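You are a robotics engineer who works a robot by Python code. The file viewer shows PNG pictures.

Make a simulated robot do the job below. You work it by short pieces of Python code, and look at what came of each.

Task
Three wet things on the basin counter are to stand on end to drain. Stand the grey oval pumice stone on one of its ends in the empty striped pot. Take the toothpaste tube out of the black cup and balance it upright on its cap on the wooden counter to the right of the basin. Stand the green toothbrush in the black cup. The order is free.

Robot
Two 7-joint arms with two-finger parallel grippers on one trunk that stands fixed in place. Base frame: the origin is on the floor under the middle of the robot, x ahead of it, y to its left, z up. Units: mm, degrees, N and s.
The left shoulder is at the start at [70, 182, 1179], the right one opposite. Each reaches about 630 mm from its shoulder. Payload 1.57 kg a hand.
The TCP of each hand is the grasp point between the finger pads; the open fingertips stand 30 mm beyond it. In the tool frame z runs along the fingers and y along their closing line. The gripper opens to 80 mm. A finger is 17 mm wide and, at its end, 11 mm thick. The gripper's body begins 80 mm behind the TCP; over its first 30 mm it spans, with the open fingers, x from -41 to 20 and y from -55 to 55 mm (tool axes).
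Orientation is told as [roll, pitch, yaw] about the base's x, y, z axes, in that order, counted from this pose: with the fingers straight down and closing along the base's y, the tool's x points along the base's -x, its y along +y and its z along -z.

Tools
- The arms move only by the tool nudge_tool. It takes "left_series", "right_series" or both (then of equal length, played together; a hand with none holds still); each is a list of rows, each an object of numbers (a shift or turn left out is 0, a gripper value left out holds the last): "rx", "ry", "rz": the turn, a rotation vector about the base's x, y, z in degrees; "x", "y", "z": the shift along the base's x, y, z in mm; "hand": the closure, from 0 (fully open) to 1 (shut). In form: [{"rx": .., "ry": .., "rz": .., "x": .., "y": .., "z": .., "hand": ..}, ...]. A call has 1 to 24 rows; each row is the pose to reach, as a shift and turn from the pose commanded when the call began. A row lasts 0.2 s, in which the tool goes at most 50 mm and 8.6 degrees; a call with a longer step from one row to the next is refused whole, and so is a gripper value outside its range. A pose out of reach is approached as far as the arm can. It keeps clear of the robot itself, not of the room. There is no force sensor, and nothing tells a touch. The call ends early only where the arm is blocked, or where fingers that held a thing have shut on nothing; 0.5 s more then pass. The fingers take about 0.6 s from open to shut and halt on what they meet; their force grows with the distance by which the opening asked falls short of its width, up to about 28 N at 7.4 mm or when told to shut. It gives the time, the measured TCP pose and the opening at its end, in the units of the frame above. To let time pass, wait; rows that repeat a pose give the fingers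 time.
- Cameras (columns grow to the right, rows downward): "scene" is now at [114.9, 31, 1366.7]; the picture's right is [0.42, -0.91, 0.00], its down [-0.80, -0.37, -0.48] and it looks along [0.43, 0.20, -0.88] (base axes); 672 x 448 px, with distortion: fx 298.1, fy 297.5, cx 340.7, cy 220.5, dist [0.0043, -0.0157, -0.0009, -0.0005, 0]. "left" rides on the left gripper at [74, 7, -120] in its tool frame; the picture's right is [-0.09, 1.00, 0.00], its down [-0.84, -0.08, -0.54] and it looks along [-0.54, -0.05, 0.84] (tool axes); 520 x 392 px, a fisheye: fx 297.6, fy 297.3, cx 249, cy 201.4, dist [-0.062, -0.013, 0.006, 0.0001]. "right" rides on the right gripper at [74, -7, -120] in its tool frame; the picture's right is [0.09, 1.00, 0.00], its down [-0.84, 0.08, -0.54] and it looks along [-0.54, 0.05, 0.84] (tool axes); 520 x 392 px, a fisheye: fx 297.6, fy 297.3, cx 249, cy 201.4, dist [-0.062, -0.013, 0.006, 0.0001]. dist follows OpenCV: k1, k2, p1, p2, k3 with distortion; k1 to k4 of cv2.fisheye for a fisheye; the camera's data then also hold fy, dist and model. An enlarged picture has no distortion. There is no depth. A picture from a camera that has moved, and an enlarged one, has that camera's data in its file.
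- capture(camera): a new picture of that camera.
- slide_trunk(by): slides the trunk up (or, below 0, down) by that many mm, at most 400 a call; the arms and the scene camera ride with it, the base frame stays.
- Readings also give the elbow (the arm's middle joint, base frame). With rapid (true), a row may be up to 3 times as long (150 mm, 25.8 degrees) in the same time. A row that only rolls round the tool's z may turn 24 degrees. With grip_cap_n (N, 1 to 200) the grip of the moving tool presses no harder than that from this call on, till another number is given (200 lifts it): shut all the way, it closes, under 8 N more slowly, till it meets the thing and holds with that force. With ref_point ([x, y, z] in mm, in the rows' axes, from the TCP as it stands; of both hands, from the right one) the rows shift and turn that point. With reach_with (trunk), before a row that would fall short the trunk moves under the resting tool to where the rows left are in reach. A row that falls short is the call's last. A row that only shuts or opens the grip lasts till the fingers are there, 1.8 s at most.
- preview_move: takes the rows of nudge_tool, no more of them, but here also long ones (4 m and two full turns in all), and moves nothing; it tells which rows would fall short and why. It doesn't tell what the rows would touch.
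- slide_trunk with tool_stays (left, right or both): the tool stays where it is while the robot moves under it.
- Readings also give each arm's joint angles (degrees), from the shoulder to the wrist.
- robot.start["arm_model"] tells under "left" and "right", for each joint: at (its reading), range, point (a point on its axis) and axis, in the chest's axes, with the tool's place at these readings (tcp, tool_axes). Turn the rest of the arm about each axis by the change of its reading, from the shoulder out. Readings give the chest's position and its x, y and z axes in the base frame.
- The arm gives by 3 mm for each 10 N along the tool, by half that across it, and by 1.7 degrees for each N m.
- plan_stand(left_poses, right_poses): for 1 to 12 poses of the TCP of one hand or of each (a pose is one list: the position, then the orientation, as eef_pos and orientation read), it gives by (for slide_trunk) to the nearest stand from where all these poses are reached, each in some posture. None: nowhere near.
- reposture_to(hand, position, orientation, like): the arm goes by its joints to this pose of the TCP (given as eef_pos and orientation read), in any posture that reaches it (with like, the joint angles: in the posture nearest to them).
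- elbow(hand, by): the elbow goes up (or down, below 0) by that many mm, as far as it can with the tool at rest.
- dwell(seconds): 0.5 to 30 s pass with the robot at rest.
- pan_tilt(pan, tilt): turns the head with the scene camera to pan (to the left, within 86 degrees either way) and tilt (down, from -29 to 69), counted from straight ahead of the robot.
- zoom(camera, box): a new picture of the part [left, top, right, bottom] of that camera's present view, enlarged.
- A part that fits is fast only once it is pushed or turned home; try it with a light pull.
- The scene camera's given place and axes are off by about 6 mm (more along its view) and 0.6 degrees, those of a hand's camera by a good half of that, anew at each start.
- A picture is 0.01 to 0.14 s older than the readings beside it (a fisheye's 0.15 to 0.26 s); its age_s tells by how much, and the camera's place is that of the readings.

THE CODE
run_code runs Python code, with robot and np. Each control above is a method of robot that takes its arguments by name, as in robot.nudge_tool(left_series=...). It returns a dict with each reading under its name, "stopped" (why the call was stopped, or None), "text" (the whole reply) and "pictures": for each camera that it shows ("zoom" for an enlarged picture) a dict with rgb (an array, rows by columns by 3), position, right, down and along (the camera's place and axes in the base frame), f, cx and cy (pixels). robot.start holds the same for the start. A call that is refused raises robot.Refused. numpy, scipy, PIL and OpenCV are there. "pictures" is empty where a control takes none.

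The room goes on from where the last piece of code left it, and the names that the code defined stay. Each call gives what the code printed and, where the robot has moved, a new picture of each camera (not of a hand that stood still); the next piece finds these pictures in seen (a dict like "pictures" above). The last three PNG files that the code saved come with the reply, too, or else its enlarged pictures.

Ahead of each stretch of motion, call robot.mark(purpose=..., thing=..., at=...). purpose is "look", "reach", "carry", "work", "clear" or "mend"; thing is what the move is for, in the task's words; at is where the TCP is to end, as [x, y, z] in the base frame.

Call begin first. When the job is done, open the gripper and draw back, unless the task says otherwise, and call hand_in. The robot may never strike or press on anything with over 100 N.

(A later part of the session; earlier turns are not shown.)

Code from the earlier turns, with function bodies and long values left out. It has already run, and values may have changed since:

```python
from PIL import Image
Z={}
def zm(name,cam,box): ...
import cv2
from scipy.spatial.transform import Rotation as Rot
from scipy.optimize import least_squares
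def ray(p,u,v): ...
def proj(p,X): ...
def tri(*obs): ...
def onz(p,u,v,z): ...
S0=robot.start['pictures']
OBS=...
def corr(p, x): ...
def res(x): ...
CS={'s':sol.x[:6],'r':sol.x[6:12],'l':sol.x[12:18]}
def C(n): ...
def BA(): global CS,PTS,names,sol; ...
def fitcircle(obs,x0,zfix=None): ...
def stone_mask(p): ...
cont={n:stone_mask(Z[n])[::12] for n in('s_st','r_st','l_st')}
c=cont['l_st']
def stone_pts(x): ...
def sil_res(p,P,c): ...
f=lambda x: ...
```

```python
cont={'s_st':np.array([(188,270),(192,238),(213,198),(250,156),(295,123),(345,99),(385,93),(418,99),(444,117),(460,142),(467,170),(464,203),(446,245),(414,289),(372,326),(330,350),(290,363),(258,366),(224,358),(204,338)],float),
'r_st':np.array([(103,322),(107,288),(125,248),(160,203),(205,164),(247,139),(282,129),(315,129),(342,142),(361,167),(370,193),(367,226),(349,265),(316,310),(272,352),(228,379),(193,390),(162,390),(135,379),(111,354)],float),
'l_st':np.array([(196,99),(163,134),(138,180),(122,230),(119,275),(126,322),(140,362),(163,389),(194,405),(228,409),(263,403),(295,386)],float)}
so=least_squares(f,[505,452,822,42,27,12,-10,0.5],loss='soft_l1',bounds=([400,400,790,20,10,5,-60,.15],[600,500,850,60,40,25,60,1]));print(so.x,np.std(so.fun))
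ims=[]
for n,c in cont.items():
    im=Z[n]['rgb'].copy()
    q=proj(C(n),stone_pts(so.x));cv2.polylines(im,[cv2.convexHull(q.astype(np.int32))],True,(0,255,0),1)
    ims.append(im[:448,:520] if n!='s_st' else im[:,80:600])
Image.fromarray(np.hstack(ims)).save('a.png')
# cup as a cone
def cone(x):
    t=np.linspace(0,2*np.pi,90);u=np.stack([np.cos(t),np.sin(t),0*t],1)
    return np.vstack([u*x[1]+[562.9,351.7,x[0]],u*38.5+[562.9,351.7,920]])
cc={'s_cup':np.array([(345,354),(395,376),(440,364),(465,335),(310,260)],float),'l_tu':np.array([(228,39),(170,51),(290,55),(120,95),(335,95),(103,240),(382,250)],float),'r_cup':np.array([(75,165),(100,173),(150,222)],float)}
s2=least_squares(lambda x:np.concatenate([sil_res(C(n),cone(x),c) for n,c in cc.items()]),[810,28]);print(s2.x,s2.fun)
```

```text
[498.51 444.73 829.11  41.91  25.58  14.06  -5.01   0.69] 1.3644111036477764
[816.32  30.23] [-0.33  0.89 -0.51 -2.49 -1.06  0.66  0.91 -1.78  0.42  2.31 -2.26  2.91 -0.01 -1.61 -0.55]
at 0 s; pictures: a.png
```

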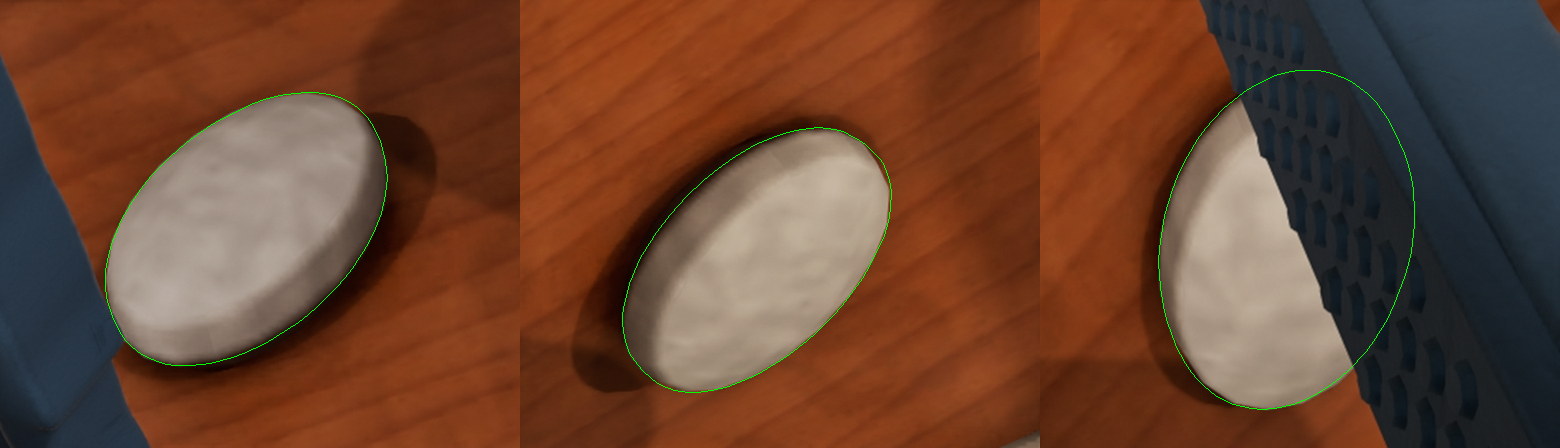

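```python
zm('s_tap','scene',[0,0,280,300]); zm('l_tap','left',[300,0,520,200])
SC={c:corr(S0[c],CS[c[0]]) for c in S0}
print('basin rim',fitcircle([(SC['scene'],[(262,225),(190,158),(70,238),(245,275),(240,177),(120,180)]),(SC['right'],[(405,50),(415,120),(460,173)]),(SC['left'],[(191,20),(215,85),(280,147),(370,167),(440,135)])],[214,480,820,215]))
AM=robot.start['arm_model'];CH0=np.array(robot.start['chest position']);CA=np.array(robot.start['chest axes']).T
def fk(q,hand='left',chest=None,all=False):
    m=AM[hand];R=np.eye(3);t=np.zeros(3);pts=[]
    ch=CH0 if chest is None else np.array(chest)
    for i in range(7):
        p=np.array(m['point'][i]);a=np.array(m['axis'][i]);a/=np.linalg.norm(a)
        pts.append(ch+CA@(R@p+t))
        Ri=Rot.from_rotvec(a*np.radians(q[i]-m['at'][i])).as_matrix()
        t=t+R@(p-Ri@p);R=R@Ri
    P=ch+CA@(R@np.array(m['tcp'])+t);T=CA@R@np.array(m['tool_axes']).T
    return (P,T,np.array(pts)) if all else (P,T)
R0=np.diag([-1.,1,-1])
def o2R(o):return Rot.from_euler('xyz',o,degrees=True).as_matrix()@R0
def R2o(R):return Rot.from_matrix(R@R0.T).as_euler('xyz',degrees=True)
def ik(P,R,q0,hand='left',dz=0,w=0.02):
    rg=np.array(AM[hand]['range']);q0=np.clip(q0,rg[:,0]+.1,rg[:,1]-.1)
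    def r(q):
        p,T=fk(q,hand,CH0+[0,0,dz]);return np.r_[p-P,3*np.degrees(Rot.from_matrix(T@R.T).as_rotvec()),w*(q-q0)]
    s=least_squares(r,q0,bounds=(rg[:,0],rg[:,1]),max_nfev=60);return s.x,np.linalg.norm(s.fun[:6])
qL=np.array(robot.start['left_joint angles'])
print(fk(qL,all=True))
def tcp_from_tip(tip,o):return np.array(tip,float)-30*o2R(o)[:,2]
for nm,tip,o in [('stone',[474,447,824],[0,-50,-5]),('pot',[411,240,919],[0,40,90]),('pot',[411,240,919],[0,40,110]),('tube',[568,350,934],[0,-50,-25]),('tube',[568,350,934],[0,-60,-25]),('tubeup',[568,350,1055],[0,-50,-25]),('tubeup',[568,350,1055],[0,-60,-25]),('tubeset',[465,323,930],[0,-55,-25])]:
    P=tcp_from_tip(tip,o);print(nm,P,o,[ (dz,)+tuple(np.round(v,0) for v in ik(P,o2R(o),qL,dz=dz)) for dz in(0,-120)])
    print('   ',robot.plan_stand(left_poses=[list(P)+o])['text'])
```

```text
s_tap (448, 672, 3) {'position': array([ 114.9,   31. , 1366.7]), 'right': array([ 0.42, -0.91,  0.  ]), 'down': array([-0.8 , -0.37, -0.48]), 'along': array([ 0.43,  0.2 , -0.88]), 'f': 423.0, 'cx': 527.4, 'cy': 331.3, 'age_s': 0.028}
l_tap (520, 520, 3) {'position': array([ 236.9,  343.6, 1162.4]), 'right': array([0.09, 1.  , 0.  ]), 'down': array([ 0.84, -0.08,  0.54]), 'along': array([ 0.54, -0.05, -0.84]), 'f': 243.0, 'cx': -1.3, 'cy': 520.9, 'age_s': 0.237}
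basin rim (array([214.19, 481.7 , 813.07, 200.9 ]), array([-0.8,  1.7, -1.5,  0.4, -4.2, -0.8,  2.6, -2. , -0.2,  1.3, -1. ,  0. ,  2.8,  1.7]))
(array([ 307.36,  334.36, 1042.09]), array([[-1., -0.,  0.],
       [-0.,  1.,  0.],
       [-0.,  0., -1.]]), array([[  69.95,  130.13, 1177.99],
       [  69.93,  182.33, 1177.99],
       [  75.38,  243.87, 1199.96],
       [ 110.49,  384.88, 1252.29],
       [ 178.51,  382.01, 1257.39],
       [ 306.81,  334.24, 1252.09],
       [ 306.97,  334.19, 1197.09]]))
stone [451.11 449.   843.28] [0, -50, -5] [(0, array([ 20.,  47.,  -1.,  41.,  92., -42., -66.]), np.float64(0.0)), (-120, array([  8.,  68.,   0.,  72.,  90., -46., -31.]), np.float64(0.0))]
    by: -200.0
pot [411.   259.28 941.98] [0, 40, 90] [(0, array([-66., 127.,  28.,  68., 164., -62.,  69.]), np.float64(25.0)), (-120, array([-62., 133.,  38.,  46., 164., -92.,  76.]), np.float64(0.0))]
    by: None
pot [404.4  258.12 941.98] [0, 40, 110] [(0, array([-66., 119.,  29.,  76., 164., -52.,  81.]), np.float64(1.0)), (-120, array([-38., 121.,  21.,  78., 160., -67.,  96.]), np.float64(0.0))]
    by: -100.0
tube [547.17 359.71 953.28] [0, -50, -25] [(0, array([ 63.,  39., -17.,  20.,  78., -62., -69.]), np.float64(0.0)), (-120, array([-66., 129.,  41.,  42., 164., -49., -61.]), np.float64(4.0))]
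    by: None
tube [544.45 360.98 949.  ] [0, -60, -25] [(0, array([ 53.,  40.,  -8.,  25.,  88., -59., -78.]), np.float64(0.0)), (-120, array([-66., 118.,  47.,  57., 164., -37., -67.]), np.float64(9.0))]
    by: None
tubeup [ 547.17  359.71 1074.28] [0, -50, -25] [(0, array([-66., 129.,  41.,  42., 164., -50., -61.]), np.float64(3.0)), (-120, array([-61., 141.,  53.,  12., 152., -74., -53.]), np.float64(11.0))]
    by: None
tubeup [ 544.45  360.98 1070.  ] [0, -60, -25] [(0, array([-66., 118.,  47.,  57., 164., -37., -67.]), np.float64(9.0)), (-120, array([-61., 130.,  61.,  29., 151., -64., -55.]), np.float64(0.0))]
    by: None
tubeset [442.73 333.39 947.21] [0, -55, -25] [(0, array([ -3.,  62.,   5.,  89.,  95., -45., -42.]), np.float64(0.0)), (-120, array([ -5.,  80.,  17.,  97., 103., -52., -26.]), np.float64(0.0))]
    by: 0.0
at 0 s; pictures: scene, s_tap.png, l_tap.png
```

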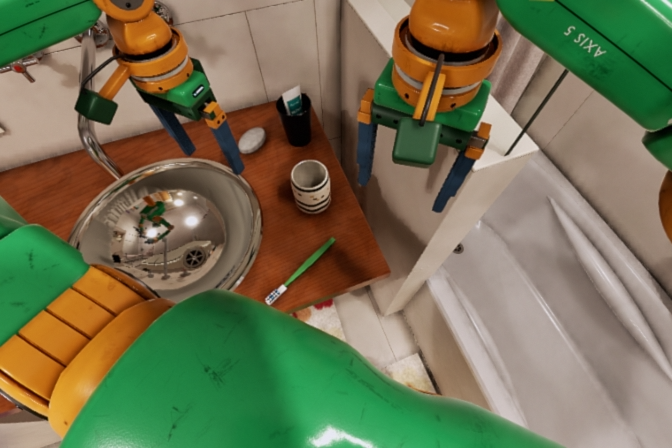

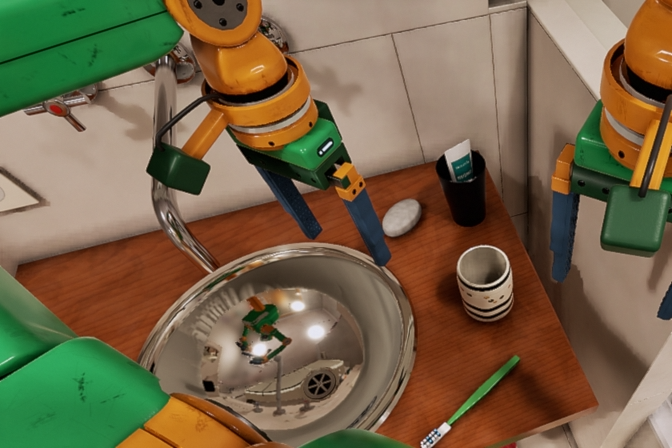

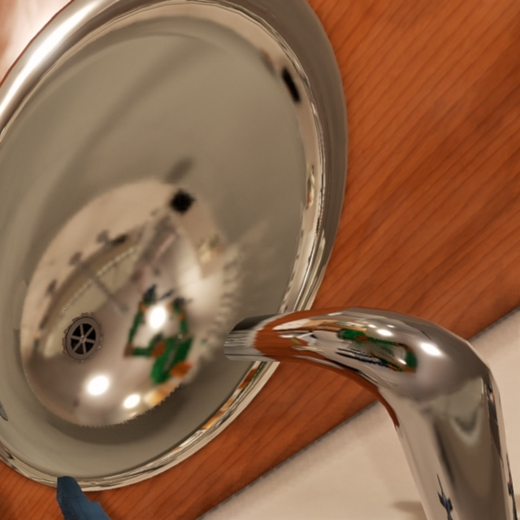

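```python
def onplane(p,u,v,n,c):
    o,d=ray(p,u,v);n=np.array(n,float);return o+d*(c-o@n)/(d@n)
U=np.array([1,-1,0])/2**.5;V=np.array([1,1,0])/2**.5
print([onplane(C('s_tap'),u,v,U,-189).round() for u,v in[(213,268),(185,240),(165,205),(165,75)]])
print([onplane(C('l_tap'),u,v,U,-189).round() for u,v in[(228,345),(330,338),(440,370),(470,510)]])
print(tri((C('s_tap'),213,268),(C('l_tap'),228,345)))
import time
t0=time.time()
for yaw in(-25,-15,0,20,65):
  for t in(40,50,60,70,80,90):
    o=[0,-t,yaw]
    a=robot.plan_stand(left_poses=[list(tcp_from_tip([565,351,934],o))+o])['text']
    b=robot.plan_stand(left_poses=[list(tcp_from_tip([565,351,1050],o))+o])['text']
    print(yaw,t,a,b)
print(time.time()-t0)
```

```text
[array([243., 511., 960.]), array([ 246.,  513., 1007.]), array([ 263.,  530., 1037.]), array([ 429.,  696., 1048.])]
[array([239., 507., 948.]), array([ 240.,  508., 1011.]), array([ 255.,  522., 1044.]), array([ 326.,  593., 1046.])]
(array([237.62, 481.95, 982.49]), [2.1, 2.1])
-25 40 by: None by: None
-25 50 by: None by: None
-25 60 by: -100.0 by: 0.0
-25 70 by: -100.0 by: 0.0
-25 80 by: -200.0 by: -100.0
-25 90 by: -200.0 by: -100.0
-15 40 by: None by: None
-15 50 by: -100.0 by: 0.0
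-15 60 by: -100.0 by: 0.0
-15 70 by: -200.0 by: 0.0
-15 80 by: -200.0 by: -100.0
-15 90 by: -200.0 by: -100.0
0 40 by: 0.0 by: 0.0
0 50 by: -100.0 by: 0.0
0 60 by: -100.0 by: 0.0
0 70 by: -100.0 by: 0.0
0 80 by: -100.0 by: 0.0
0 90 by: -100.0 by: 0.0
20 40 by: 0.0 by: 0.0
20 50 by: -100.0 by: 0.0
20 60 by: 0.0 by: 0.0
20 70 by: 0.0 by: 0.0
20 80 by: -100.0 by: 0.0
20 90 by: -100.0 by: 0.0
65 40 by: None by: None
65 50 by: None by: None
65 60 by: None by: None
65 70 by: None by: None
65 80 by: -200.0 by: -100.0
65 90 by: -200.0 by: -100.0
9.24590802192688
at 0 s; pictures: scene
```

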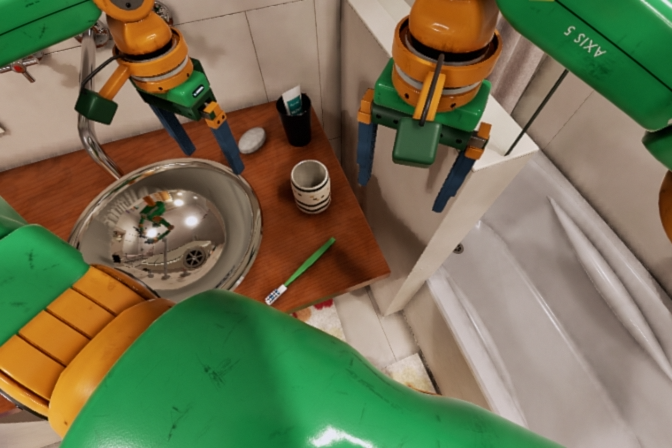

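```python
zm('l_f1','left',[140,145,190,195]); zm('l_f2','left',[305,138,355,188]); zm('s_f','scene',[150,100,260,185])
PL=np.array(robot.start['left_eef_pos']);RL=o2R(robot.start['left_orientation'])
def draw_fingers(p,im,P,R,w):
    for s in(-1,1):
        L=np.array([[-8.5,s*w/2,-10],[-8.5,s*w/2,30],[8.5,s*w/2,30],[8.5,s*w/2,-10]])
        cv2.polylines(im,[np.round(proj(p,P+L@R.T)).astype(np.int32)],False,(255,255,0),1)
        L=np.array([[-8.5,s*w/2,30],[-8.5,s*(w/2+11),30],[8.5,s*(w/2+11),30],[8.5,s*w/2,30]])
        cv2.polylines(im,[np.round(proj(p,P+L@R.T)).astype(np.int32)],False,(0,255,255),1)
    return im
for n in('l_f1','l_f2','s_f'):
    Image.fromarray(draw_fingers(C(n),Z[n]['rgb'].copy(),PL,RL,80)).save(n+'.png')
```

```text
l_f1 (520, 520, 3) {'position': array([ 236.9,  343.6, 1162.4]), 'right': array([0.09, 1.  , 0.  ]), 'down': array([ 0.84, -0.08,  0.54]), 'along': array([ 0.54, -0.05, -0.84]), 'f': 1939.8, 'cx': 836.8, 'cy': 478.6, 'age_s': 0.237}
l_f2 (520, 520, 3) {'position': array([ 236.9,  343.6, 1162.4]), 'right': array([0.09, 1.  , 0.  ]), 'down': array([ 0.84, -0.08,  0.54]), 'along': array([ 0.54, -0.05, -0.84]), 'f': 1939.8, 'cx': -297.3, 'cy': 526.6, 'age_s': 0.237}
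s_f (448, 672, 3) {'position': array([ 114.9,   31. , 1366.7]), 'right': array([ 0.42, -0.91,  0.  ]), 'down': array([-0.8 , -0.37, -0.48]), 'along': array([ 0.43,  0.2 , -0.88]), 'f': 1566.9, 'cx': 1049.1, 'cy': 634.5, 'age_s': 0.028}
at 0 s; pictures: l_f1.png, l_f2.png, s_f.png
```

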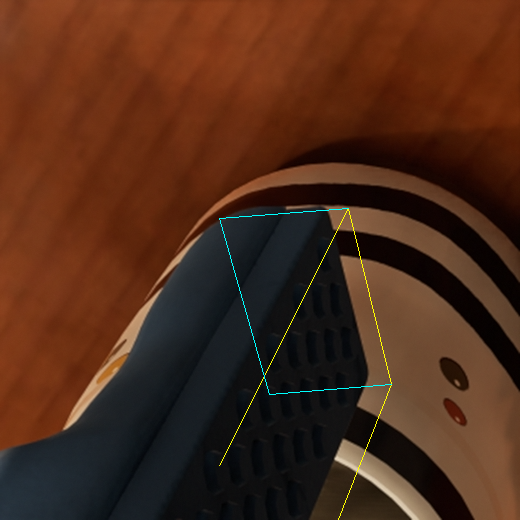

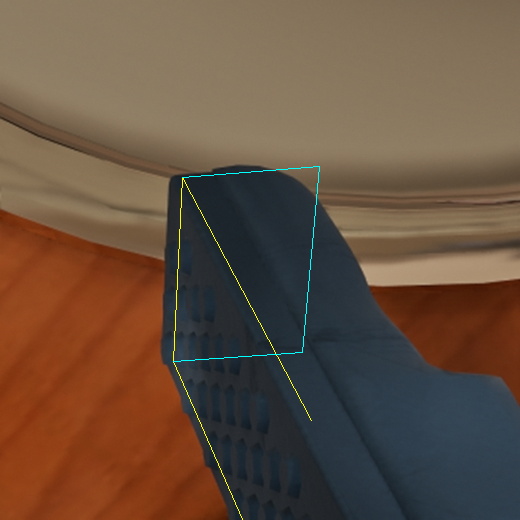

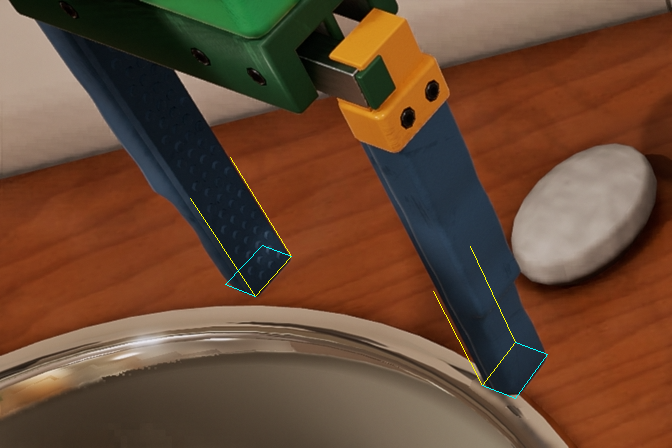

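```python
zm('r_f1','right',[148,135,198,185]); zm('r_f2','right',[305,148,355,198]); zm('s_g','scene',[345,150,465,225])
PR=np.array(robot.start['right_eef_pos']);RR=o2R(robot.start['right_orientation'])
for n in('r_f1','r_f2','s_g'):
    Image.fromarray(draw_fingers(C(n),Z[n]['rgb'].copy(),PR,RR,80)).save(n+'.png')
```

```text
r_f1 (520, 520, 3) {'position': array([ 252.5,   45.1, 1228.4]), 'right': array([-0.09,  1.  , -0.  ]), 'down': array([0.84, 0.08, 0.54]), 'along': array([ 0.54,  0.05, -0.84]), 'f': 1939.8, 'cx': 780.7, 'cy': 546.5, 'age_s': 0.197}
r_f2 (520, 520, 3) {'position': array([ 252.5,   45.1, 1228.4]), 'right': array([-0.09,  1.  , -0.  ]), 'down': array([0.84, 0.08, 0.54]), 'along': array([ 0.54,  0.05, -0.84]), 'f': 1939.8, 'cx': -294.6, 'cy': 457.4, 'age_s': 0.197}
s_g (448, 672, 3) {'position': array([ 114.9,   31. , 1366.7]), 'right': array([ 0.42, -0.91,  0.  ]), 'down': array([-0.8 , -0.37, -0.48]), 'along': array([ 0.43,  0.2 , -0.88]), 'f': 1669.1, 'cx': -24.4, 'cy': 408.8, 'age_s': 0.028}
at 0 s; pictures: r_f1.png, r_f2.png, s_g.png
```

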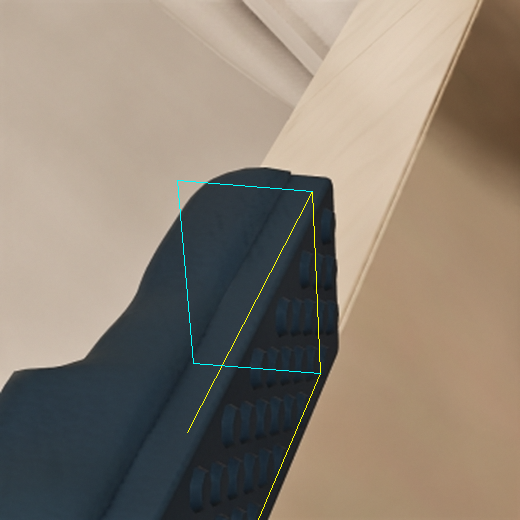

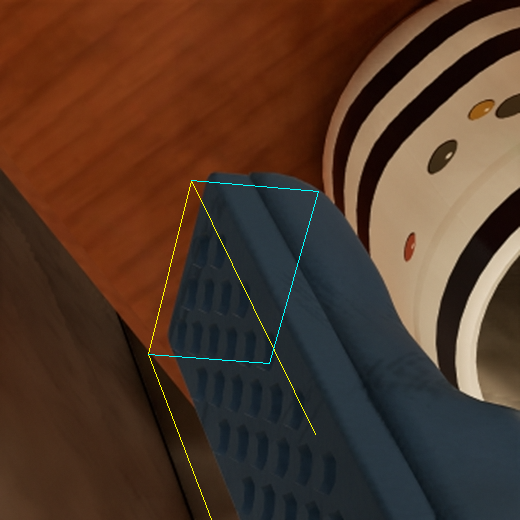

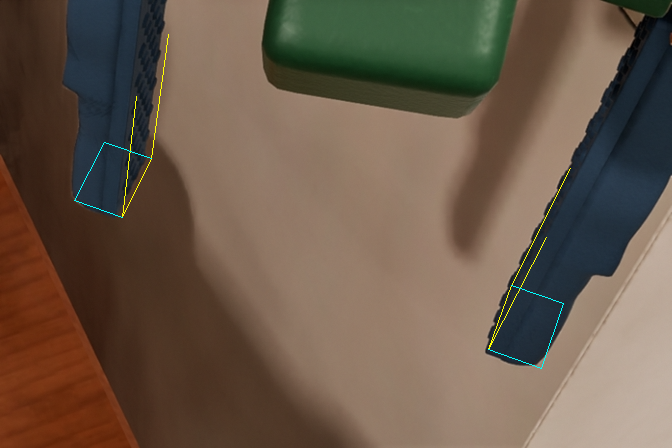

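```python
KN=[('l_f1',329,207,PL+RL@[8.5,-40,30]),('l_f1',370,381,PL+RL@[-8.5,-40,30]),('l_f2',170,177,PL+RL@[8.5,40,30]),('l_f2',161,360,PL+RL@[-8.5,40,30]),
('s_f',255,297,PL+RL@[8.5,40,30]),('s_f',292,256,PL+RL@[-8.5,40,30]),('s_f',482,385,PL+RL@[8.5,-40,30]),
('r_f1',332,178,PR+RR@[8.5,-40,30]),('r_f1',339,356,PR+RR@[-8.5,-40,30]),('r_f2',210,172,PR+RR@[8.5,40,30]),('r_f2',167,343,PR+RR@[-8.5,40,30]),
('s_g',122,217,PR+RR@[8.5,40,30]),('s_g',487,351,PR+RR@[8.5,-40,30])]
_res0=res
def res(x):
    cs={'s':x[:6],'r':x[6:12],'l':x[12:18]}
    r=[(proj(corr(Z[n],cs[n[0]]),X)[0]-[u,v])/(3 if n[0]=='s' else 4) for n,u,v,X in KN]
    return np.r_[np.ravel(r),_res0(x)]
BA()
def remeasure():
    global CUP,POT,ST
    CUP=fitcircle([(C('s_tu'),[(140,255),(501,235),(300,369),(180,331),(430,332),(465,168),(160,195),(400,129)]),
     (C('r_tu'),[(353,205),(240,137),(320,153),(150,159),(335,254)]),
     (C('l_tu'),[(255,337),(79,455),(436,445),(130,377),(385,371)])],[530,340,920,40])[0]
    POT=fitcircle([(C('s_pot'),[(302,64),(186,160),(419,155),(302,253),(218,95),(385,92),(215,222),(390,217)]),
     (C('r_pot'),[(280,240),(368,318),(225,434),(141,365),(185,278),(331,389),(345,259)]),
     (C('l_pot'),[(338,350),(230,441),(305,277),(305,416)])],[400,220,920,35])[0]
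    so=least_squares(f,[498,445,829,42,26,14,-5,0.6],loss='soft_l1',bounds=([400,400,790,20,10,5,-60,.15],[600,500,850,60,40,25,60,1]));ST=so.x
    print('cup',CUP,'pot',POT,'stone',ST,np.std(so.fun))
remeasure()
```

```text
[[-1.04 -4.8  -3.71  0.13 -0.11  0.2 ]
 [-2.09  0.1  -1.05 -0.26 -0.18  0.07]
 [ 1.3  -0.82  2.64  0.11  0.11 -0.3 ]] 0.7037002127855592
tail [346.02 154.68 818.91] [[-0.1, -0.4], [-0.3, -0.7], [0.1, 0.3]]
t1 [203.63 205.4  824.97] [[2.2, 1.1], [2.7, -0.0], [0.6, 0.6]]
t2 [201.64 199.7  824.31] [[2.8, 0.3], [2.6, -0.8], [1.0, 0.1]]
t3 [182.48 212.88 826.93] [[-0.5, -0.3], [-0.8, 1.1], [-0.3, -1.5]]
t4 [180.54 207.4  826.46] [[-0.5, -0.2], [-0.6, 0.0], [-0.1, -0.2]]
neck [219.72 197.04 818.17] [[-1.3, 1.4], [-0.1, 1.7], [-1.0, 0.7]]
corner [331.91  24.59 806.58] [[-0.3, 0.4], [-0.0, 0.2], [-0.0, 0.0]]
d1 [375.97 239.62 887.31] [[0.1, 0.2], [0.1, 0.2]]
d2 [381.26 215.77 887.63] [[-0.2, -0.5], [-0.4, -0.5]]
d3 [384.01 211.17 878.17] [[-0.2, -0.3], [-0.3, -0.3]]
d4 [388.12 207.54 871.79] [[-0.2, -0.3], [-0.2, -0.3]]
d5 [396.38 200.87 876.87] [[-0.1, -0.2], [-0.1, -0.2]]
d6 [412.57 196.57 885.15] [[-0.1, -0.1], [-0.1, -0.1]]
tubeL [546.69 363.29 952.53] [[0.1, -0.2], [0.0, -0.3]]
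drain [214.7  482.09 673.31] [[-1.0, -0.6], [-1.2, -0.2], [-0.3, -0.2]]
pc1 [ 428.68  -28.32 1042.79] [[-0.0, 0.0], [0.0, 0.0]]
pc2 [ 504.04 -104.02 1043.11] [[0.1, -0.7], [-0.3, -0.9]]
S [554.5  352.35 921.93] [[0.8, 0.0], [0.7, -0.4], [0.3, 0.1]]
D [553.13 351.29 904.33] [[0.1, 0.1], [0.1, 0.0], [0.1, 0.1]]
labL [550.01 357.95 933.62] [[-0.2, 0.5], [-0.1, 0.7]]
cup [566.54 353.24 917.37  38.86] pot [413.66 235.23 908.97  35.43] stone [501.35 446.64 825.93  42.25  25.75  14.47  -5.02   0.7 ] 1.2204061240311634
at 0 s; pictures: none, as the robot has not moved
```

```python
zm('s_sp','scene',[65,110,145,190]); zm('l_sp','left',[425,20,520,115])
def raydist(p,u,v,A,B):
    o,d=ray(p,u,v);e=(B-A)/np.linalg.norm(B-A);n=np.cross(d,e);n/=np.linalg.norm(n)
    s=np.linalg.lstsq(np.stack([d,-e],1),A-o,rcond=None)[0];return round(abs((A-o)@n),1),round(s[1])
P,T,J=fk(qL,all=True)
print('forearm',[raydist(C('s_tap'),u,v,J[4],J[5]) for u,v in[(0,130),(90,87),(165,55)]])
print('wrist',[raydist(C('s_tap'),u,v,J[5],P) for u,v in[(165,0),(262,10),(200,60),(283,55),(298,62),(316,110)]])
P,T,J=fk(np.array(robot.start['right_joint angles']),'right',all=True)
print('R forearm',[raydist(C('s_part'),u,v,J[4],J[5]) for u,v in[(390,25),(480,98),(590,177)]])
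CMD={'left':(np.array([310.3,336.9,1042.3]),o2R([0,0,0])),'right':(np.array([325.4,51.3,1108.8]),o2R([0,0,0]))}
def row(P,R,hand='left',g=None):
    P0,Rc=CMD[hand];d=np.array(P)-P0;r=np.degrees(Rot.from_matrix(R@Rc.T).as_rotvec())
    o=dict(zip(['x','y','z','rx','ry','rz'],[round(float(v),3) for v in np.r_[d,r]]))
    if g is not None:o['hand']=float(g)
    return o
def at(pt,local,o):
    R=o2R(o) if np.ndim(o)==1 else o
    return np.array(pt,float)-R@np.array(local,float),R
FC=[-8.5,0,30]
ex=np.array([np.cos(np.radians(-5)),np.sin(np.radians(-5)),0])
g=ST[:3]-19*ex;g[2]=825.5
Rg=o2R([0,-35,-5])
W=[at(g+[0,0,60],FC,Rg),at(g,FC,Rg),at(g+[-10,-40,150],FC,Rg),
 at([440,330,1010],FC,o2R([0,-45,0])@Rot.from_euler('z',-90,degrees=True).as_matrix()),
 at([413,235,1000],FC,o2R([0,-55,10])@Rot.from_euler('z',-180,degrees=True).as_matrix()),
 at([413,235,912],FC,o2R([0,-55,10])@Rot.from_euler('z',-180,degrees=True).as_matrix())]
r=robot.preview_move(left_series=[row(*w) for w in W]);print(r)
q=qL
for w in W:
    q,e=ik(*w,q);print(q.round(),round(e,1),fk(q,all=True)[2][[3,5]].round().tolist())
```

```text
s_sp (448, 672, 3) {'position': array([ 114.9,   31. , 1366.7]), 'right': array([ 0.42, -0.91,  0.  ]), 'down': array([-0.8 , -0.37, -0.48]), 'along': array([ 0.43,  0.2 , -0.88]), 'f': 1645.5, 'cx': 1644.2, 'cy': 616.0, 'age_s': 0.028}
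l_sp (520, 520, 3) {'position': array([ 236.9,  343.6, 1162.4]), 'right': array([0.09, 1.  , 0.  ]), 'down': array([ 0.84, -0.08,  0.54]), 'along': array([ 0.54, -0.05, -0.84]), 'f': 290.9, 'cx': -103.9, 'cy': 623.5, 'age_s': 0.237}
forearm [(np.float64(30.9), 11), (np.float64(26.9), 57), (np.float64(24.8), 100)]
wrist [(np.float64(18.8), 3), (np.float64(28.2), 19), (np.float64(20.9), 36), (np.float64(27.7), 47), (np.float64(35.0), 53), (np.float64(32.0), 89)]
R forearm [(np.float64(25.2), 105), (np.float64(26.9), 59), (np.float64(26.4), 5)]
{'stopped': None, 'text': 'left hand would fall short: row 1, 2, 3, 5, 6 (row 1: joint 1, 5 at its end (1 is at the shoulder); short by 19.0 mm and 3.0 degrees; another posture of the arm reaches the last pose; with reach_with the robot looks for a place from which the rows are in reach)', 'left hand would fall short': 'row 1, 2, 3, 5, 6 (row 1: joint 1, 5 at its end (1 is at the shoulder); short by 19.0 mm and 3.0 degrees; another posture of the arm reaches the last pose; with reach_with the robot looks for a place from which the rows are in reach)', 'pictures': {}}
[ 36.  56. -16.  50.  73. -60. -35.] 0.1 [[162.0, 361.0, 1089.0], [338.0, 461.0, 1077.0]]
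[ 42.  47. -16.  27.  74. -52. -53.] 0.0 [[190.0, 337.0, 1078.0], [338.0, 461.0, 1017.0]]
[ 33.  68. -13.  79.  73. -73. -10.] 0.0 [[136.0, 383.0, 1116.0], [328.0, 421.0, 1167.0]]
[  20.   32.   23.  122.   39. -104.   90.] 0.0 [[151.0, 307.0, 1016.0], [270.0, 322.0, 1180.0]]
[  19.  -23.   19.  144.  -15. -101.  154.] 12.6 [[157.0, 104.0, 992.0], [239.0, 203.0, 1149.0]]
[ -7. -23.  19. 137.  -1. -69. 157.] 0.0 [[68.0, 104.0, 973.0], [224.0, 202.0, 1057.0]]
at 0 s; pictures: scene, s_sp.png, l_sp.png
```

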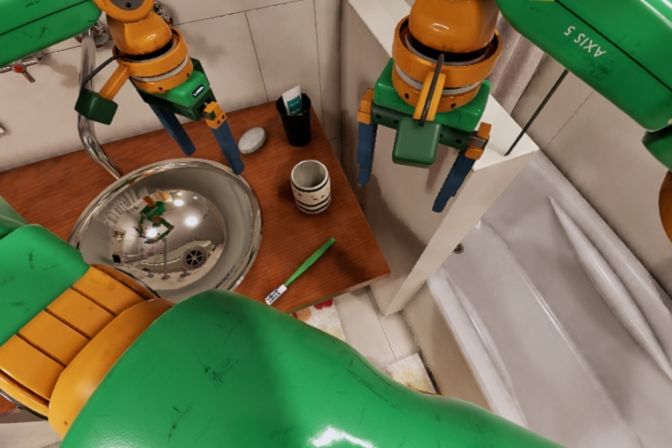

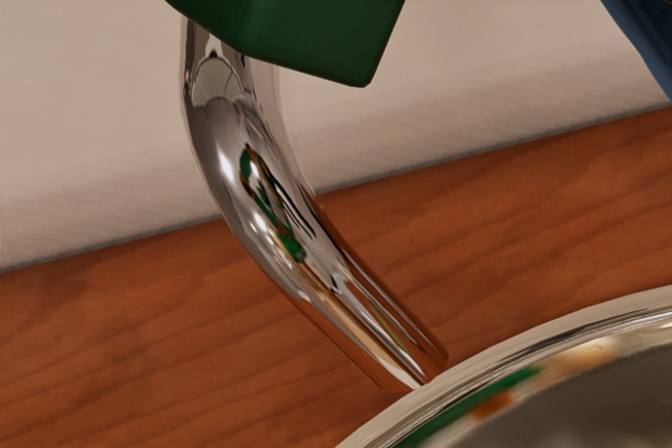

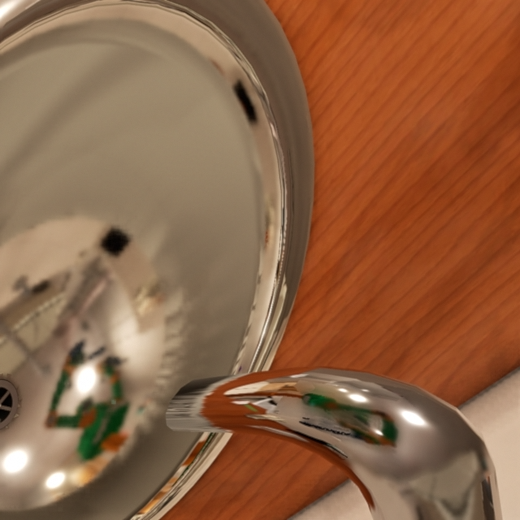

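```python
def Rtop(t,psi):return o2R([0,-t,psi])@np.diag([-1.,-1,1])
def Rbot(t,psi):return o2R([0,-t,psi])
RG=np.array(AM['left']['range'])
def ikm(P,R,q0,dz=0,w=0.05):
    mid=RG.mean(1);half=(RG[:,1]-RG[:,0])/2
    def r(q):
        p,T=fk(q,'left',CH0+[3,2.5,dz]);return np.r_[p-P,3*np.degrees(Rot.from_matrix(T@R.T).as_rotvec()),1.5*((q-mid)/half)**3]
    s=least_squares(r,np.clip(q0,RG[:,0]+3.1,RG[:,1]-3.1),bounds=(RG[:,0]+3,RG[:,1]-3),max_nfev=80);return s.x,np.linalg.norm(s.fun[:6])
KEY={'st_pre':at(g+[0,0,60],FC,Rbot(40,-5)),'st':at(g,FC,Rbot(40,-5)),
'pot_up':at([413,235,995],FC,Rtop(50,-60)),'pot':at([413,235,912],FC,Rtop(50,-60)),
'tube':at([566,353,927],FC,Rtop(60,-25)),'tube_up':at([566,353,1045],FC,Rtop(60,-25)),'tube_set':at([445,347,922],FC,Rtop(60,-10)),
'br':at([228,194,816],[0,0,25],Rbot(35,-18.5)),'cup_up':at([555,342,1060],[0,0,25],Rtop(55,40)),'cup':at([555,342,942],[0,0,25],Rtop(55,40))}
for dz in(0,-60,-100):
    print(dz)
    for k,w in KEY.items():
        q0=np.array([30,50,-10,60,70,-60,-40 if k[:2] in('st','br') else 120.])
        q,e=ikm(*w,q0,dz);print('  ',k,q.round(),round(e,1),fk(q,'left',CH0+[3,2.5,dz],True)[2][[3,5]].round().tolist())
pl=lambda w:[float(v) for v in np.r_[w[0],R2o(w[1])]]
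for k,w in KEY.items():print(k,robot.plan_stand(left_poses=[pl(w)])['text'])
print(robot.plan_stand(left_poses=[pl(w) for w in KEY.values()])['text'])
```

```text
0
   st_pre [ 25.  57.  -9.  57.  76. -55. -35.] 0.0 [[144.0, 367.0, 1078.0], [322.0, 462.0, 1064.0]]
   st [ 30.  44.   3.  38.  67. -53. -54.] 0.0 [[170.0, 338.0, 1054.0], [322.0, 462.0, 1004.0]]
   pot_up [ 27.  74. -19.  92. 116. -70. 123.] 0.0 [[123.0, 392.0, 1127.0], [324.0, 390.0, 1156.0]]
   pot [ 15.  61. -12.  85. 107. -68. 113.] 0.0 [[122.0, 374.0, 1078.0], [324.0, 390.0, 1073.0]]
   tube [ 52.  36.  12.  28.  69. -64. 102.] 0.0 [[224.0, 316.0, 1087.0], [381.0, 439.0, 1054.0]]
   tube_up [ 59.  51. -16.  50.  85. -67. 131.] 0.0 [[207.0, 350.0, 1122.0], [381.0, 439.0, 1172.0]]
   tube_set [  3.  16.  43. 105.  54. -75. 136.] 0.0 [[102.0, 260.0, 974.0], [244.0, 382.0, 1049.0]]
   br [-14.  82. -66. 141. -31. -49.  88.] 3.1 [[70.0, 398.0, 1127.0], [99.0, 239.0, 1005.0]]
   cup_up [ 62. -20.  40.  90. -47. -71. 169.] 17.4 [[267.0, 124.0, 1094.0], [397.0, 239.0, 1198.0]]
   cup [ 48. -20.  48.  83. -36. -51. 169.] 23.2 [[239.0, 126.0, 1047.0], [396.0, 249.0, 1080.0]]
-60
   st_pre [ 30.  69. -18.  66.  83. -58. -25.] 0.0 [[135.0, 386.0, 1055.0], [322.0, 462.0, 1064.0]]
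   st [ 25.  57.  -9.  57.  76. -55. -35.] 0.0 [[144.0, 367.0, 1018.0], [322.0, 462.0, 1004.0]]
   pot_up [ 54.  79. -38.  91. 122. -74. 129.] 0.0 [[129.0, 396.0, 1099.0], [324.0, 390.0, 1156.0]]
   pot [ 22.  71. -15.  91. 114. -69. 121.] 0.0 [[122.0, 389.0, 1053.0], [324.0, 390.0, 1073.0]]
   tube [ 50.  43.  -1.  45.  77. -66. 121.] 0.0 [[210.0, 334.0, 1032.0], [381.0, 439.0, 1054.0]]
   tube_up [ 76.  55. -34.  47.  92. -70. 136.] 0.0 [[210.0, 355.0, 1103.0], [381.0, 439.0, 1172.0]]
   tube_set [  8.  22.  43. 113.  53. -85. 148.] 0.0 [[118.0, 282.0, 927.0], [244.0, 382.0, 1049.0]]
   br [-62.  14.  30. 141.  64. -53. -40.] 43.0 [[-102.0, 248.0, 1002.0], [94.0, 285.0, 966.0]]
   cup_up [ 73. -20.  41.  86. -54. -76. 169.] 13.5 [[279.0, 124.0, 1074.0], [398.0, 234.0, 1197.0]]
   cup [ 53. -20.  43.  89. -40. -63. 169.] 21.2 [[252.0, 125.0, 1006.0], [396.0, 245.0, 1081.0]]
-100
   st_pre [ 40.  73. -25.  68.  86. -62. -22.] 0.0 [[134.0, 392.0, 1036.0], [322.0, 462.0, 1064.0]]
   st [ 27.  65. -14.  64.  81. -57. -28.] 0.0 [[137.0, 381.0, 1002.0], [322.0, 462.0, 1004.0]]
   pot_up [ 73.  77. -49.  88. 123. -81. 134.] 0.0 [[139.0, 394.0, 1074.0], [324.0, 390.0, 1156.0]]
   pot [ 33.  76. -23.  92. 118. -71. 125.] 0.0 [[124.0, 394.0, 1037.0], [324.0, 390.0, 1073.0]]
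   tube [ 55.  48. -11.  49.  82. -67. 128.] 0.0 [[207.0, 345.0, 1011.0], [381.0, 439.0, 1054.0]]
   tube_up [ 89.  52. -42.  39.  93. -74. 136.] 0.0 [[218.0, 349.0, 1093.0], [381.0, 439.0, 1172.0]]
   tube_set [ 12.  30.  41. 115.  56. -89. 157.] 0.0 [[128.0, 305.0, 903.0], [244.0, 382.0, 1049.0]]
   br [-56.  16.  46. 141.  81. -69. -40.] 62.8 [[-88.0, 262.0, 950.0], [106.0, 321.0, 959.0]]
   cup_up [ 82. -20.  43.  81. -60. -78. 169.] 12.1 [[284.0, 125.0, 1066.0], [398.0, 231.0, 1195.0]]
   cup [ 59. -20.  41.  90. -45. -69. 169.] 18.6 [[262.0, 124.0, 984.0], [397.0, 241.0, 1081.0]]
st_pre by: -100.0
st by: -200.0
pot_up by: 0.0
pot by: -100.0
tube by: None
tube_up by: None
tube_set by: 0.0
br by: 0.0
cup_up by: 0.0
cup by: -100.0
by: None
at 0 s; pictures: scene
```

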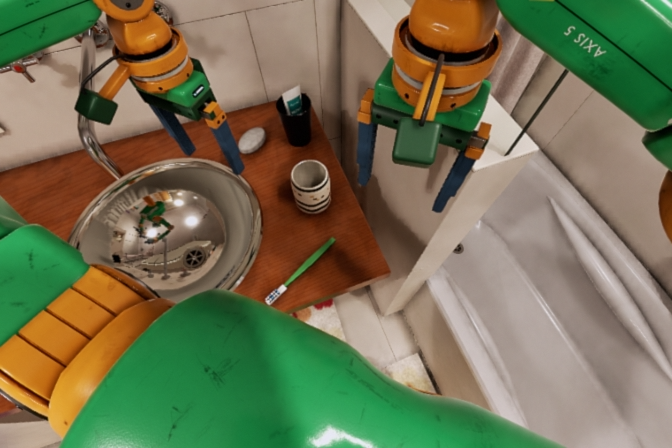

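```python
for x in(460,470,475,480,485,490,500):
    r=robot.preview_move(left_series=[row([400,200,970],o2R([0,0,0])),row([x,185,970],o2R([0,0,0]))]);print(x,r['text'])
for t in(60,65,70,75):
  for psi in(-25,-20):
    print(t,psi,[robot.plan_stand(left_poses=[pl(at([566,353,z],FC,Rtop(t,psi)))])['text'] for z in(927,1045)],robot.plan_stand(left_poses=[pl(at([566,353,z],FC,Rtop(t,psi))) for z in(927,1045)])['text'])
for k in('st_pre','st'):print(k,robot.preview_move(left_series=[row(*KEY[k])])['text'])
print(robot.preview_move(left_series=[row([340,380,950],Rbot(15,-5)),row(*KEY['st_pre']),row(*KEY['st'])])['text'])
```

```text
460 left hand would fall short: row 2 (row 2: joint 1, 2 at its end (1 is at the shoulder); short by 38.0 mm and 0.0 degrees; another posture of the arm reaches the last pose; with reach_with the robot looks for a place from which the rows are in reach)
470 left hand would fall short: row 2 (row 2: joint 1, 2 at its end (1 is at the shoulder); short by 47.0 mm and 0.0 degrees; another posture of the arm reaches the last pose; with reach_with the robot looks for a place from which the rows are in reach)
475 left hand would fall short: row 2 (row 2: joint 1, 2 at its end (1 is at the shoulder); short by 52.0 mm and 0.0 degrees; another posture of the arm reaches the last pose; with reach_with the robot looks for a place from which the rows are in reach)
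480 left hand would fall short: row 2 (row 2: joint 1, 2 at its end (1 is at the shoulder); short by 57.0 mm and 0.0 degrees; another posture of the arm reaches the last pose; with reach_with the robot looks for a place from which the rows are in reach)
485 left hand would fall short: row 2 (row 2: joint 1, 2 at its end (1 is at the shoulder); short by 61.0 mm and 0.0 degrees; another posture of the arm reaches the last pose; with reach_with the robot looks for a place from which the rows are in reach)
490 left hand would fall short: row 2 (row 2: joint 1, 2 at its end (1 is at the shoulder); short by 66.0 mm and 0.0 degrees; another posture of the arm reaches the last pose; with reach_with the robot looks for a place from which the rows are in reach)
500 left hand would fall short: row 2 (row 2: joint 1, 2 at its end (1 is at the shoulder); short by 76.0 mm and 0.0 degrees; no clear posture reaches the last pose from here; it does with the tool turned by [11.0, -11.0, 0.0] degrees about the base axes; with reach_with the robot looks for a place from which the rows are in reach)
60 -25 ['by: None', 'by: None'] by: None
60 -20 ['by: -100.0', 'by: 0.0'] by: -100.0
65 -25 ['by: None', 'by: 0.0'] by: None
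65 -20 ['by: -100.0', 'by: 0.0'] by: -100.0
70 -25 ['by: -100.0', 'by: 0.0'] by: -100.0
70 -20 ['by: -100.0', 'by: 0.0'] by: -100.0
75 -25 ['by: -200.0', 'by: 0.0'] by: None
75 -20 ['by: -200.0', 'by: -100.0'] by: -100.0
st_pre left hand would fall short: row 1 (row 1: joint 1, 5 at its end (1 is at the shoulder); short by 20.0 mm and 3.0 degrees; another posture of the arm reaches the last pose; with reach_with the robot looks for a place from which the rows are in reach)
st left hand would fall short: row 1 (row 1: joint 1, 5 at its end (1 is at the shoulder); short by 59.0 mm and 9.0 degrees; another posture of the arm reaches the last pose; with reach_with the robot looks for a place from which the rows are in reach)
every row is in reach
at 0 s; pictures: scene
```

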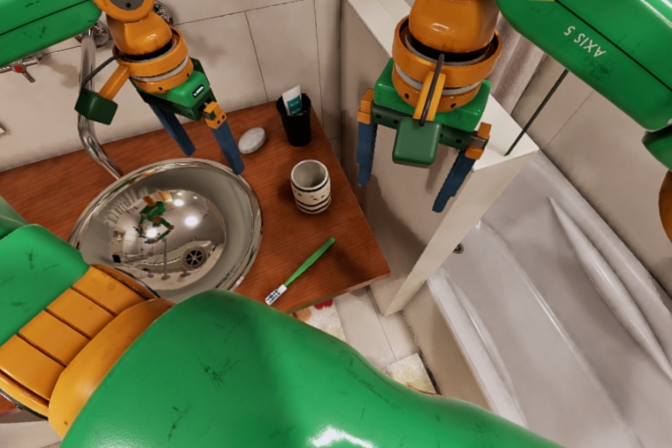

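```python
SP=np.array([[238,503,950],[240,506,1010],[256,522,1044],[330,596,1046]],float)
SPP=np.vstack([np.linspace(SP[i],SP[i+1],15) for i in range(3)])
def spout_clear(q,dz=0):
    P,T,J=fk(q,'left',CH0+[3,2.5,dz],True)
    pts=np.vstack([np.linspace(J[3],J[5],15),np.linspace(J[5],P+T@[0,0,-100],10),P+T@[74,7,-120],P+T@[0,30,-95],P+T@[0,-30,-95]])
    return np.linalg.norm(pts[:,None]-SPP,axis=2).min()-38-14
wpre=at(g+[-12,1,55],FC,Rbot(40,-5))
qpre,e=ikm(*wpre,np.array([25,57,-9,57,76,-55,-35.]))
for s in np.linspace(0,1,9):
    q=qL+s*(qpre-qL);P,T=fk(q);print(P.round(),R2o(T).round(),round(spout_clear(q)))
print(qpre,spout_clear(ikm(*KEY['st'],qpre)[0]))
print(robot.preview_move(left_series=[row([340,380,950],Rbot(15,-5))]+[row(*KEY[k]) for k in('st_pre','st','st_pre','pot_up','pot','pot_up','tube','tube_up','tube_set')])['text'])
```

```text
[ 307.  334. 1042.] [ 0. -0.  0.] 137
[ 333.  357. 1038.] [-4. -8.  1.] 115
[ 355.  381. 1031.] [ -6. -16.   2.] 93
[ 373.  405. 1020.] [ -7. -23.   3.] 61
[ 388.  427. 1003.] [ -8. -28.   4.] 31
[401. 443. 982.] [ -7. -33.   3.] 11
[414. 453. 956.] [ -6. -36.   2.] 7
[427. 455. 927.] [ -3. -39.  -1.] 15
[442. 449. 898.] [  0. -40.  -5.] 27
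[ 18.5   58.16  -4.03  60.97  77.   -54.36 -34.43] 34.233514282832914
every row is in reach
at 0 s; pictures: scene
```

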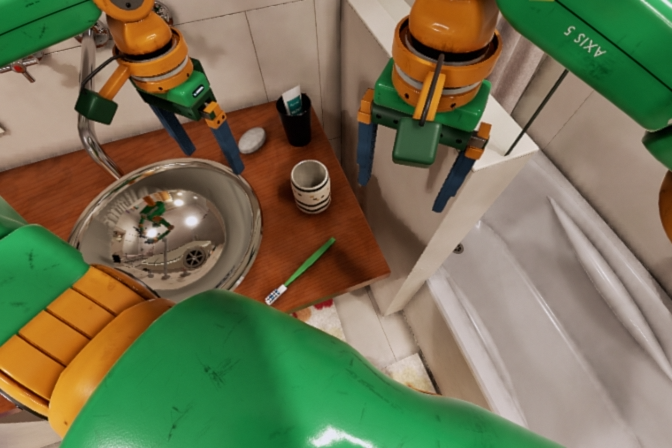

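```python
from scipy.interpolate import PchipInterpolator,CubicSpline
from scipy.spatial.transform import Slerp
from scipy.ndimage import gaussian_filter1d
def path(ws,hand='left',v=32,w=7.5,smooth=12,n=None,start=None):
    ws=[start or CMD[hand]]+list(ws)
    P=np.array([a for a,b in ws]);R=Rot.from_matrix(np.array([b for a,b in ws]))
    d=np.maximum(np.linalg.norm(np.diff(P,axis=0),axis=1)/v,np.degrees((R[1:]*R[:-1].inv()).magnitude())/w)+1e-6
    s=np.r_[0,np.cumsum(d)];u=np.linspace(0,s[-1],201)
    PP=np.stack([np.interp(u,s,P[:,i]) for i in range(3)],1);Q=Slerp(s,R)(np.clip(u,0,s[-1])).as_quat()
    for i in range(1,len(Q)):
        if Q[i]@Q[i-1]<0:Q[i]*=-1
    A=np.c_[PP,Q]
    if smooth and len(ws)>2:
        E=np.vstack([2*A[0]-A[:0:-1],A,2*A[-1]-A[-2::-1]]);A=gaussian_filter1d(E,smooth,axis=0)[200:401]
    n=n or max(2,int(np.ceil(s[-1]+2.5)))
    k=np.arange(n);sp=np.minimum(1,np.minimum((k+1)/3,(n-k)/3.5));c=np.cumsum(sp)/sp.sum()*200
    B=np.stack([np.interp(c,np.arange(201),A[:,i]) for i in range(7)],1)
    return [(b[:3],Rot.from_quat(b[3:]).as_matrix()) for b in B]
def rows(ps,hand='left',g=None):
    gs=[None]*len(ps) if g is None else (np.full(len(ps),g) if np.isscalar(g) else np.linspace(g[0],g[1],len(ps)+1)[1:])
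    return [row(*p,hand,x) for p,x in zip(ps,gs)]
def prev(ps,hand='left'):
    if len(ps)>24:ps=[ps[i] for i in np.linspace(0,len(ps)-1,24).round().astype(int)]
    return robot.preview_move(**{hand+'_series':rows(ps,hand)})['text']
def go(ps,hand='left',g=None,**kw):
    global LAST
    r=robot.nudge_tool(**{hand+'_series':rows(ps,hand,g)},**kw);LAST=r
    CMD[hand]=ps[-1]
    print('cmd',ps[-1][0].round(1),R2o(ps[-1][1]).round(1));print(r['text']);return r
def meas(hand='left'):return np.array(LAST[hand+'_eef_pos']),o2R(LAST[hand+'_orientation'])
ps=path([(np.array([345,378,940.]),Rbot(15,-5)),wpre],smooth=30)
q=qL
for p in ps:
    q,e=ikm(*p,q);print(p[0].round(),R2o(p[1]).round(),round(spout_clear(q)))
print(prev(ps+[KEY[k] for k in('st','st_pre','pot_up','pot','pot_up','tube','tube_up','tube_set')]))
```

```text
[ 313.  340. 1034.] [-0. -1. -0.] 130
[ 319.  347. 1017.] [-0. -4. -1.] 118
[328. 357. 993.] [-0. -7. -2.] 101
[338. 368. 970.] [ -0. -11.  -3.] 88
[351. 380. 950.] [ -0. -16.  -4.] 65
[367. 394. 935.] [ -0. -20.  -5.] 46
[387. 409. 923.] [ -0. -25.  -5.] 33
[408. 424. 914.] [ -0. -31.  -5.] 25
[426. 438. 906.] [ -0. -35.  -5.] 24
[439. 447. 901.] [ -0. -38.  -5.] 27
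[445. 452. 898.] [  0. -40.  -5.] 27
every row is in reach
at 0 s; pictures: scene
```

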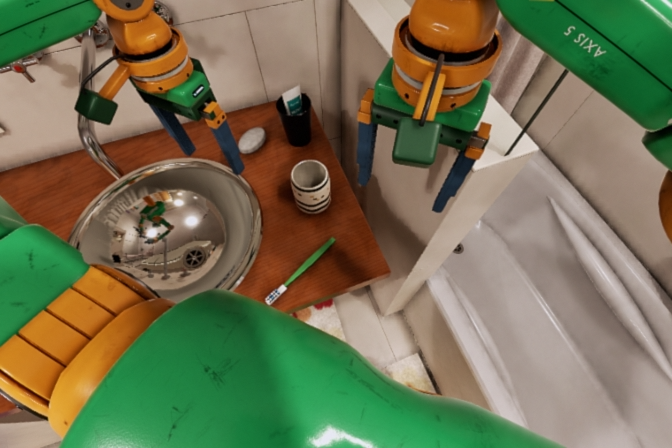

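```python
robot.mark(purpose='reach',thing='grey oval pumice stone',at=[float(v) for v in KEY['st'][0]])
r=go(ps,g=(0,0.15))
```

```text
cmd [444.7 451.5 898. ] [  0. -40.  -5.]
t: 3.3
left_eef_pos: [429.3, 440.1, 903.4]
left_orientation: [0.1, -37.0, -4.8]
left_grip_width: 68.9
left_joint angles: [-63.1, 110.3, 16.1, 71.3, 162.4, -18.6, -57.3]
left_elbow: [156.0, 385.0, 1198.7]
left hand out of reach, approached as far as the arm can: row 10 (row 10: joint 1, 5 at its end (1 is at the shoulder); short by 9.0 mm and 2.0 degrees)
right_eef_pos: [325.3, 51.0, 1108.8]
right_orientation: [-0.1, 0.1, 0.2]
right_grip_width: 79.7
right_joint angles: [109.6, -6.1, -76.9, 70.2, -74.7, 106.4, -99.3]
right_elbow: [271.8, -138.3, 1254.2]
left joints allow a turn about the tool's z of: [120.0, -230.0]
trunk travel left (down, up): [-816.0, 124.0]
chest position: [2.8, 3.1, 1177.7]
chest axes: [[1.0, 0.0, -0.0024], [0.0, 1.0, -0.0024], [0.0024, 0.0024, 1.0]]
head pan, tilt: [24.5, 61.4]
at 3 s; pictures: scene, left
```

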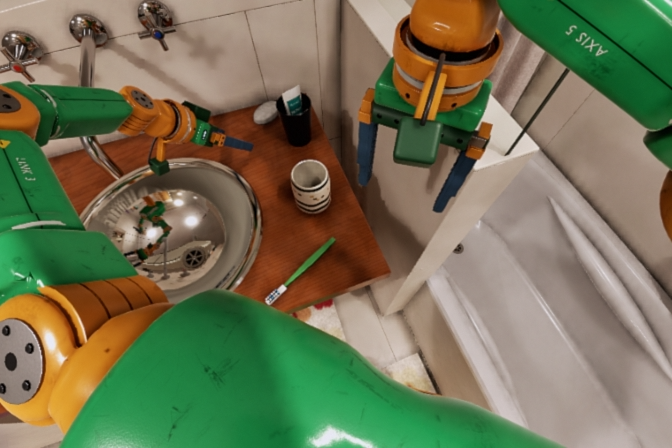

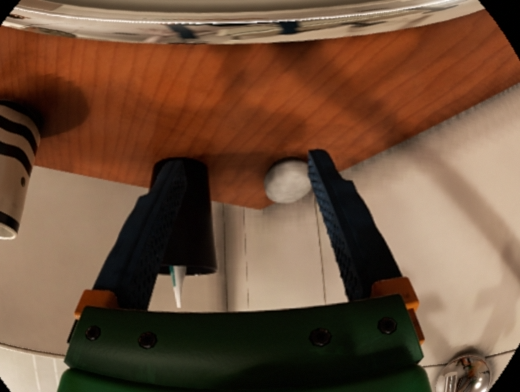

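```python
print({k:v for k,v in r.items() if k not in('pictures','text')})
zm('s2_all','scene',[190,70,350,220]); zm('l2_st','left',[140,130,350,320]); zm('r2','right',[330,130,520,320]);
print(onz(corr(seen['scene'],CS['s']),265,113,826))
```

```text
{'stopped': None, 't': 3.3, 'left_eef_pos': [429.3, 440.1, 903.4], 'left_orientation': [0.1, -37.0, -4.8], 'left_grip_width': 68.9, 'left_joint angles': [-63.1, 110.3, 16.1, 71.3, 162.4, -18.6, -57.3], 'left_elbow': [156.0, 385.0, 1198.7], 'left hand out of reach, approached as far as the arm can': 'row 10 (row 10: joint 1, 5 at its end (1 is at the shoulder); short by 9.0 mm and 2.0 degrees)', 'right_eef_pos': [325.3, 51.0, 1108.8], 'right_orientation': [-0.1, 0.1, 0.2], 'right_grip_width': 79.7, 'right_joint angles': [109.6, -6.1, -76.9, 70.2, -74.7, 106.4, -99.3], 'right_elbow': [271.8, -138.3, 1254.2], "left joints allow a turn about the tool's z of": [120.0, -230.0], 'trunk travel left (down, up)': [-816.0, 124.0], 'chest position': [2.8, 3.1, 1177.7], 'chest axes': [[1.0, 0.0, -0.0024], [0.0, 1.0, -0.0024], [0.0024, 0.0024, 1.0]], 'head pan, tilt': [24.5, 61.4]}
s2_all (448, 672, 3) {'position': array([ 115. ,   31.4, 1366.2]), 'right': array([ 0.42, -0.91,  0.  ]), 'down': array([-0.8 , -0.37, -0.48]), 'along': array([ 0.43,  0.2 , -0.88]), 'f': 888.6, 'cx': 546.7, 'cy': 449.2, 'age_s': 0.045}
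l2_st (520, 520, 3) {'position': array([299. , 456.7, 955.8]), 'right': array([0.16, 0.99, 0.05]), 'down': array([ 0.33, -0.1 ,  0.94]), 'along': array([ 0.93, -0.13, -0.35]), 'f': 650.0, 'cx': 271.0, 'cy': 196.9, 'age_s': 0.22}
r2 (520, 520, 3) {'position': array([ 252.5,   44.9, 1228.5]), 'right': array([-0.09,  1.  , -0.  ]), 'down': array([0.84, 0.08, 0.54]), 'along': array([ 0.54,  0.05, -0.84]), 'f': 361.7, 'cx': -101.9, 'cy': 197.7, 'age_s': 0.214}
[595.34 467.31 826.  ]
at 3 s; pictures: s2_all.png, l2_st.png, r2.png
```

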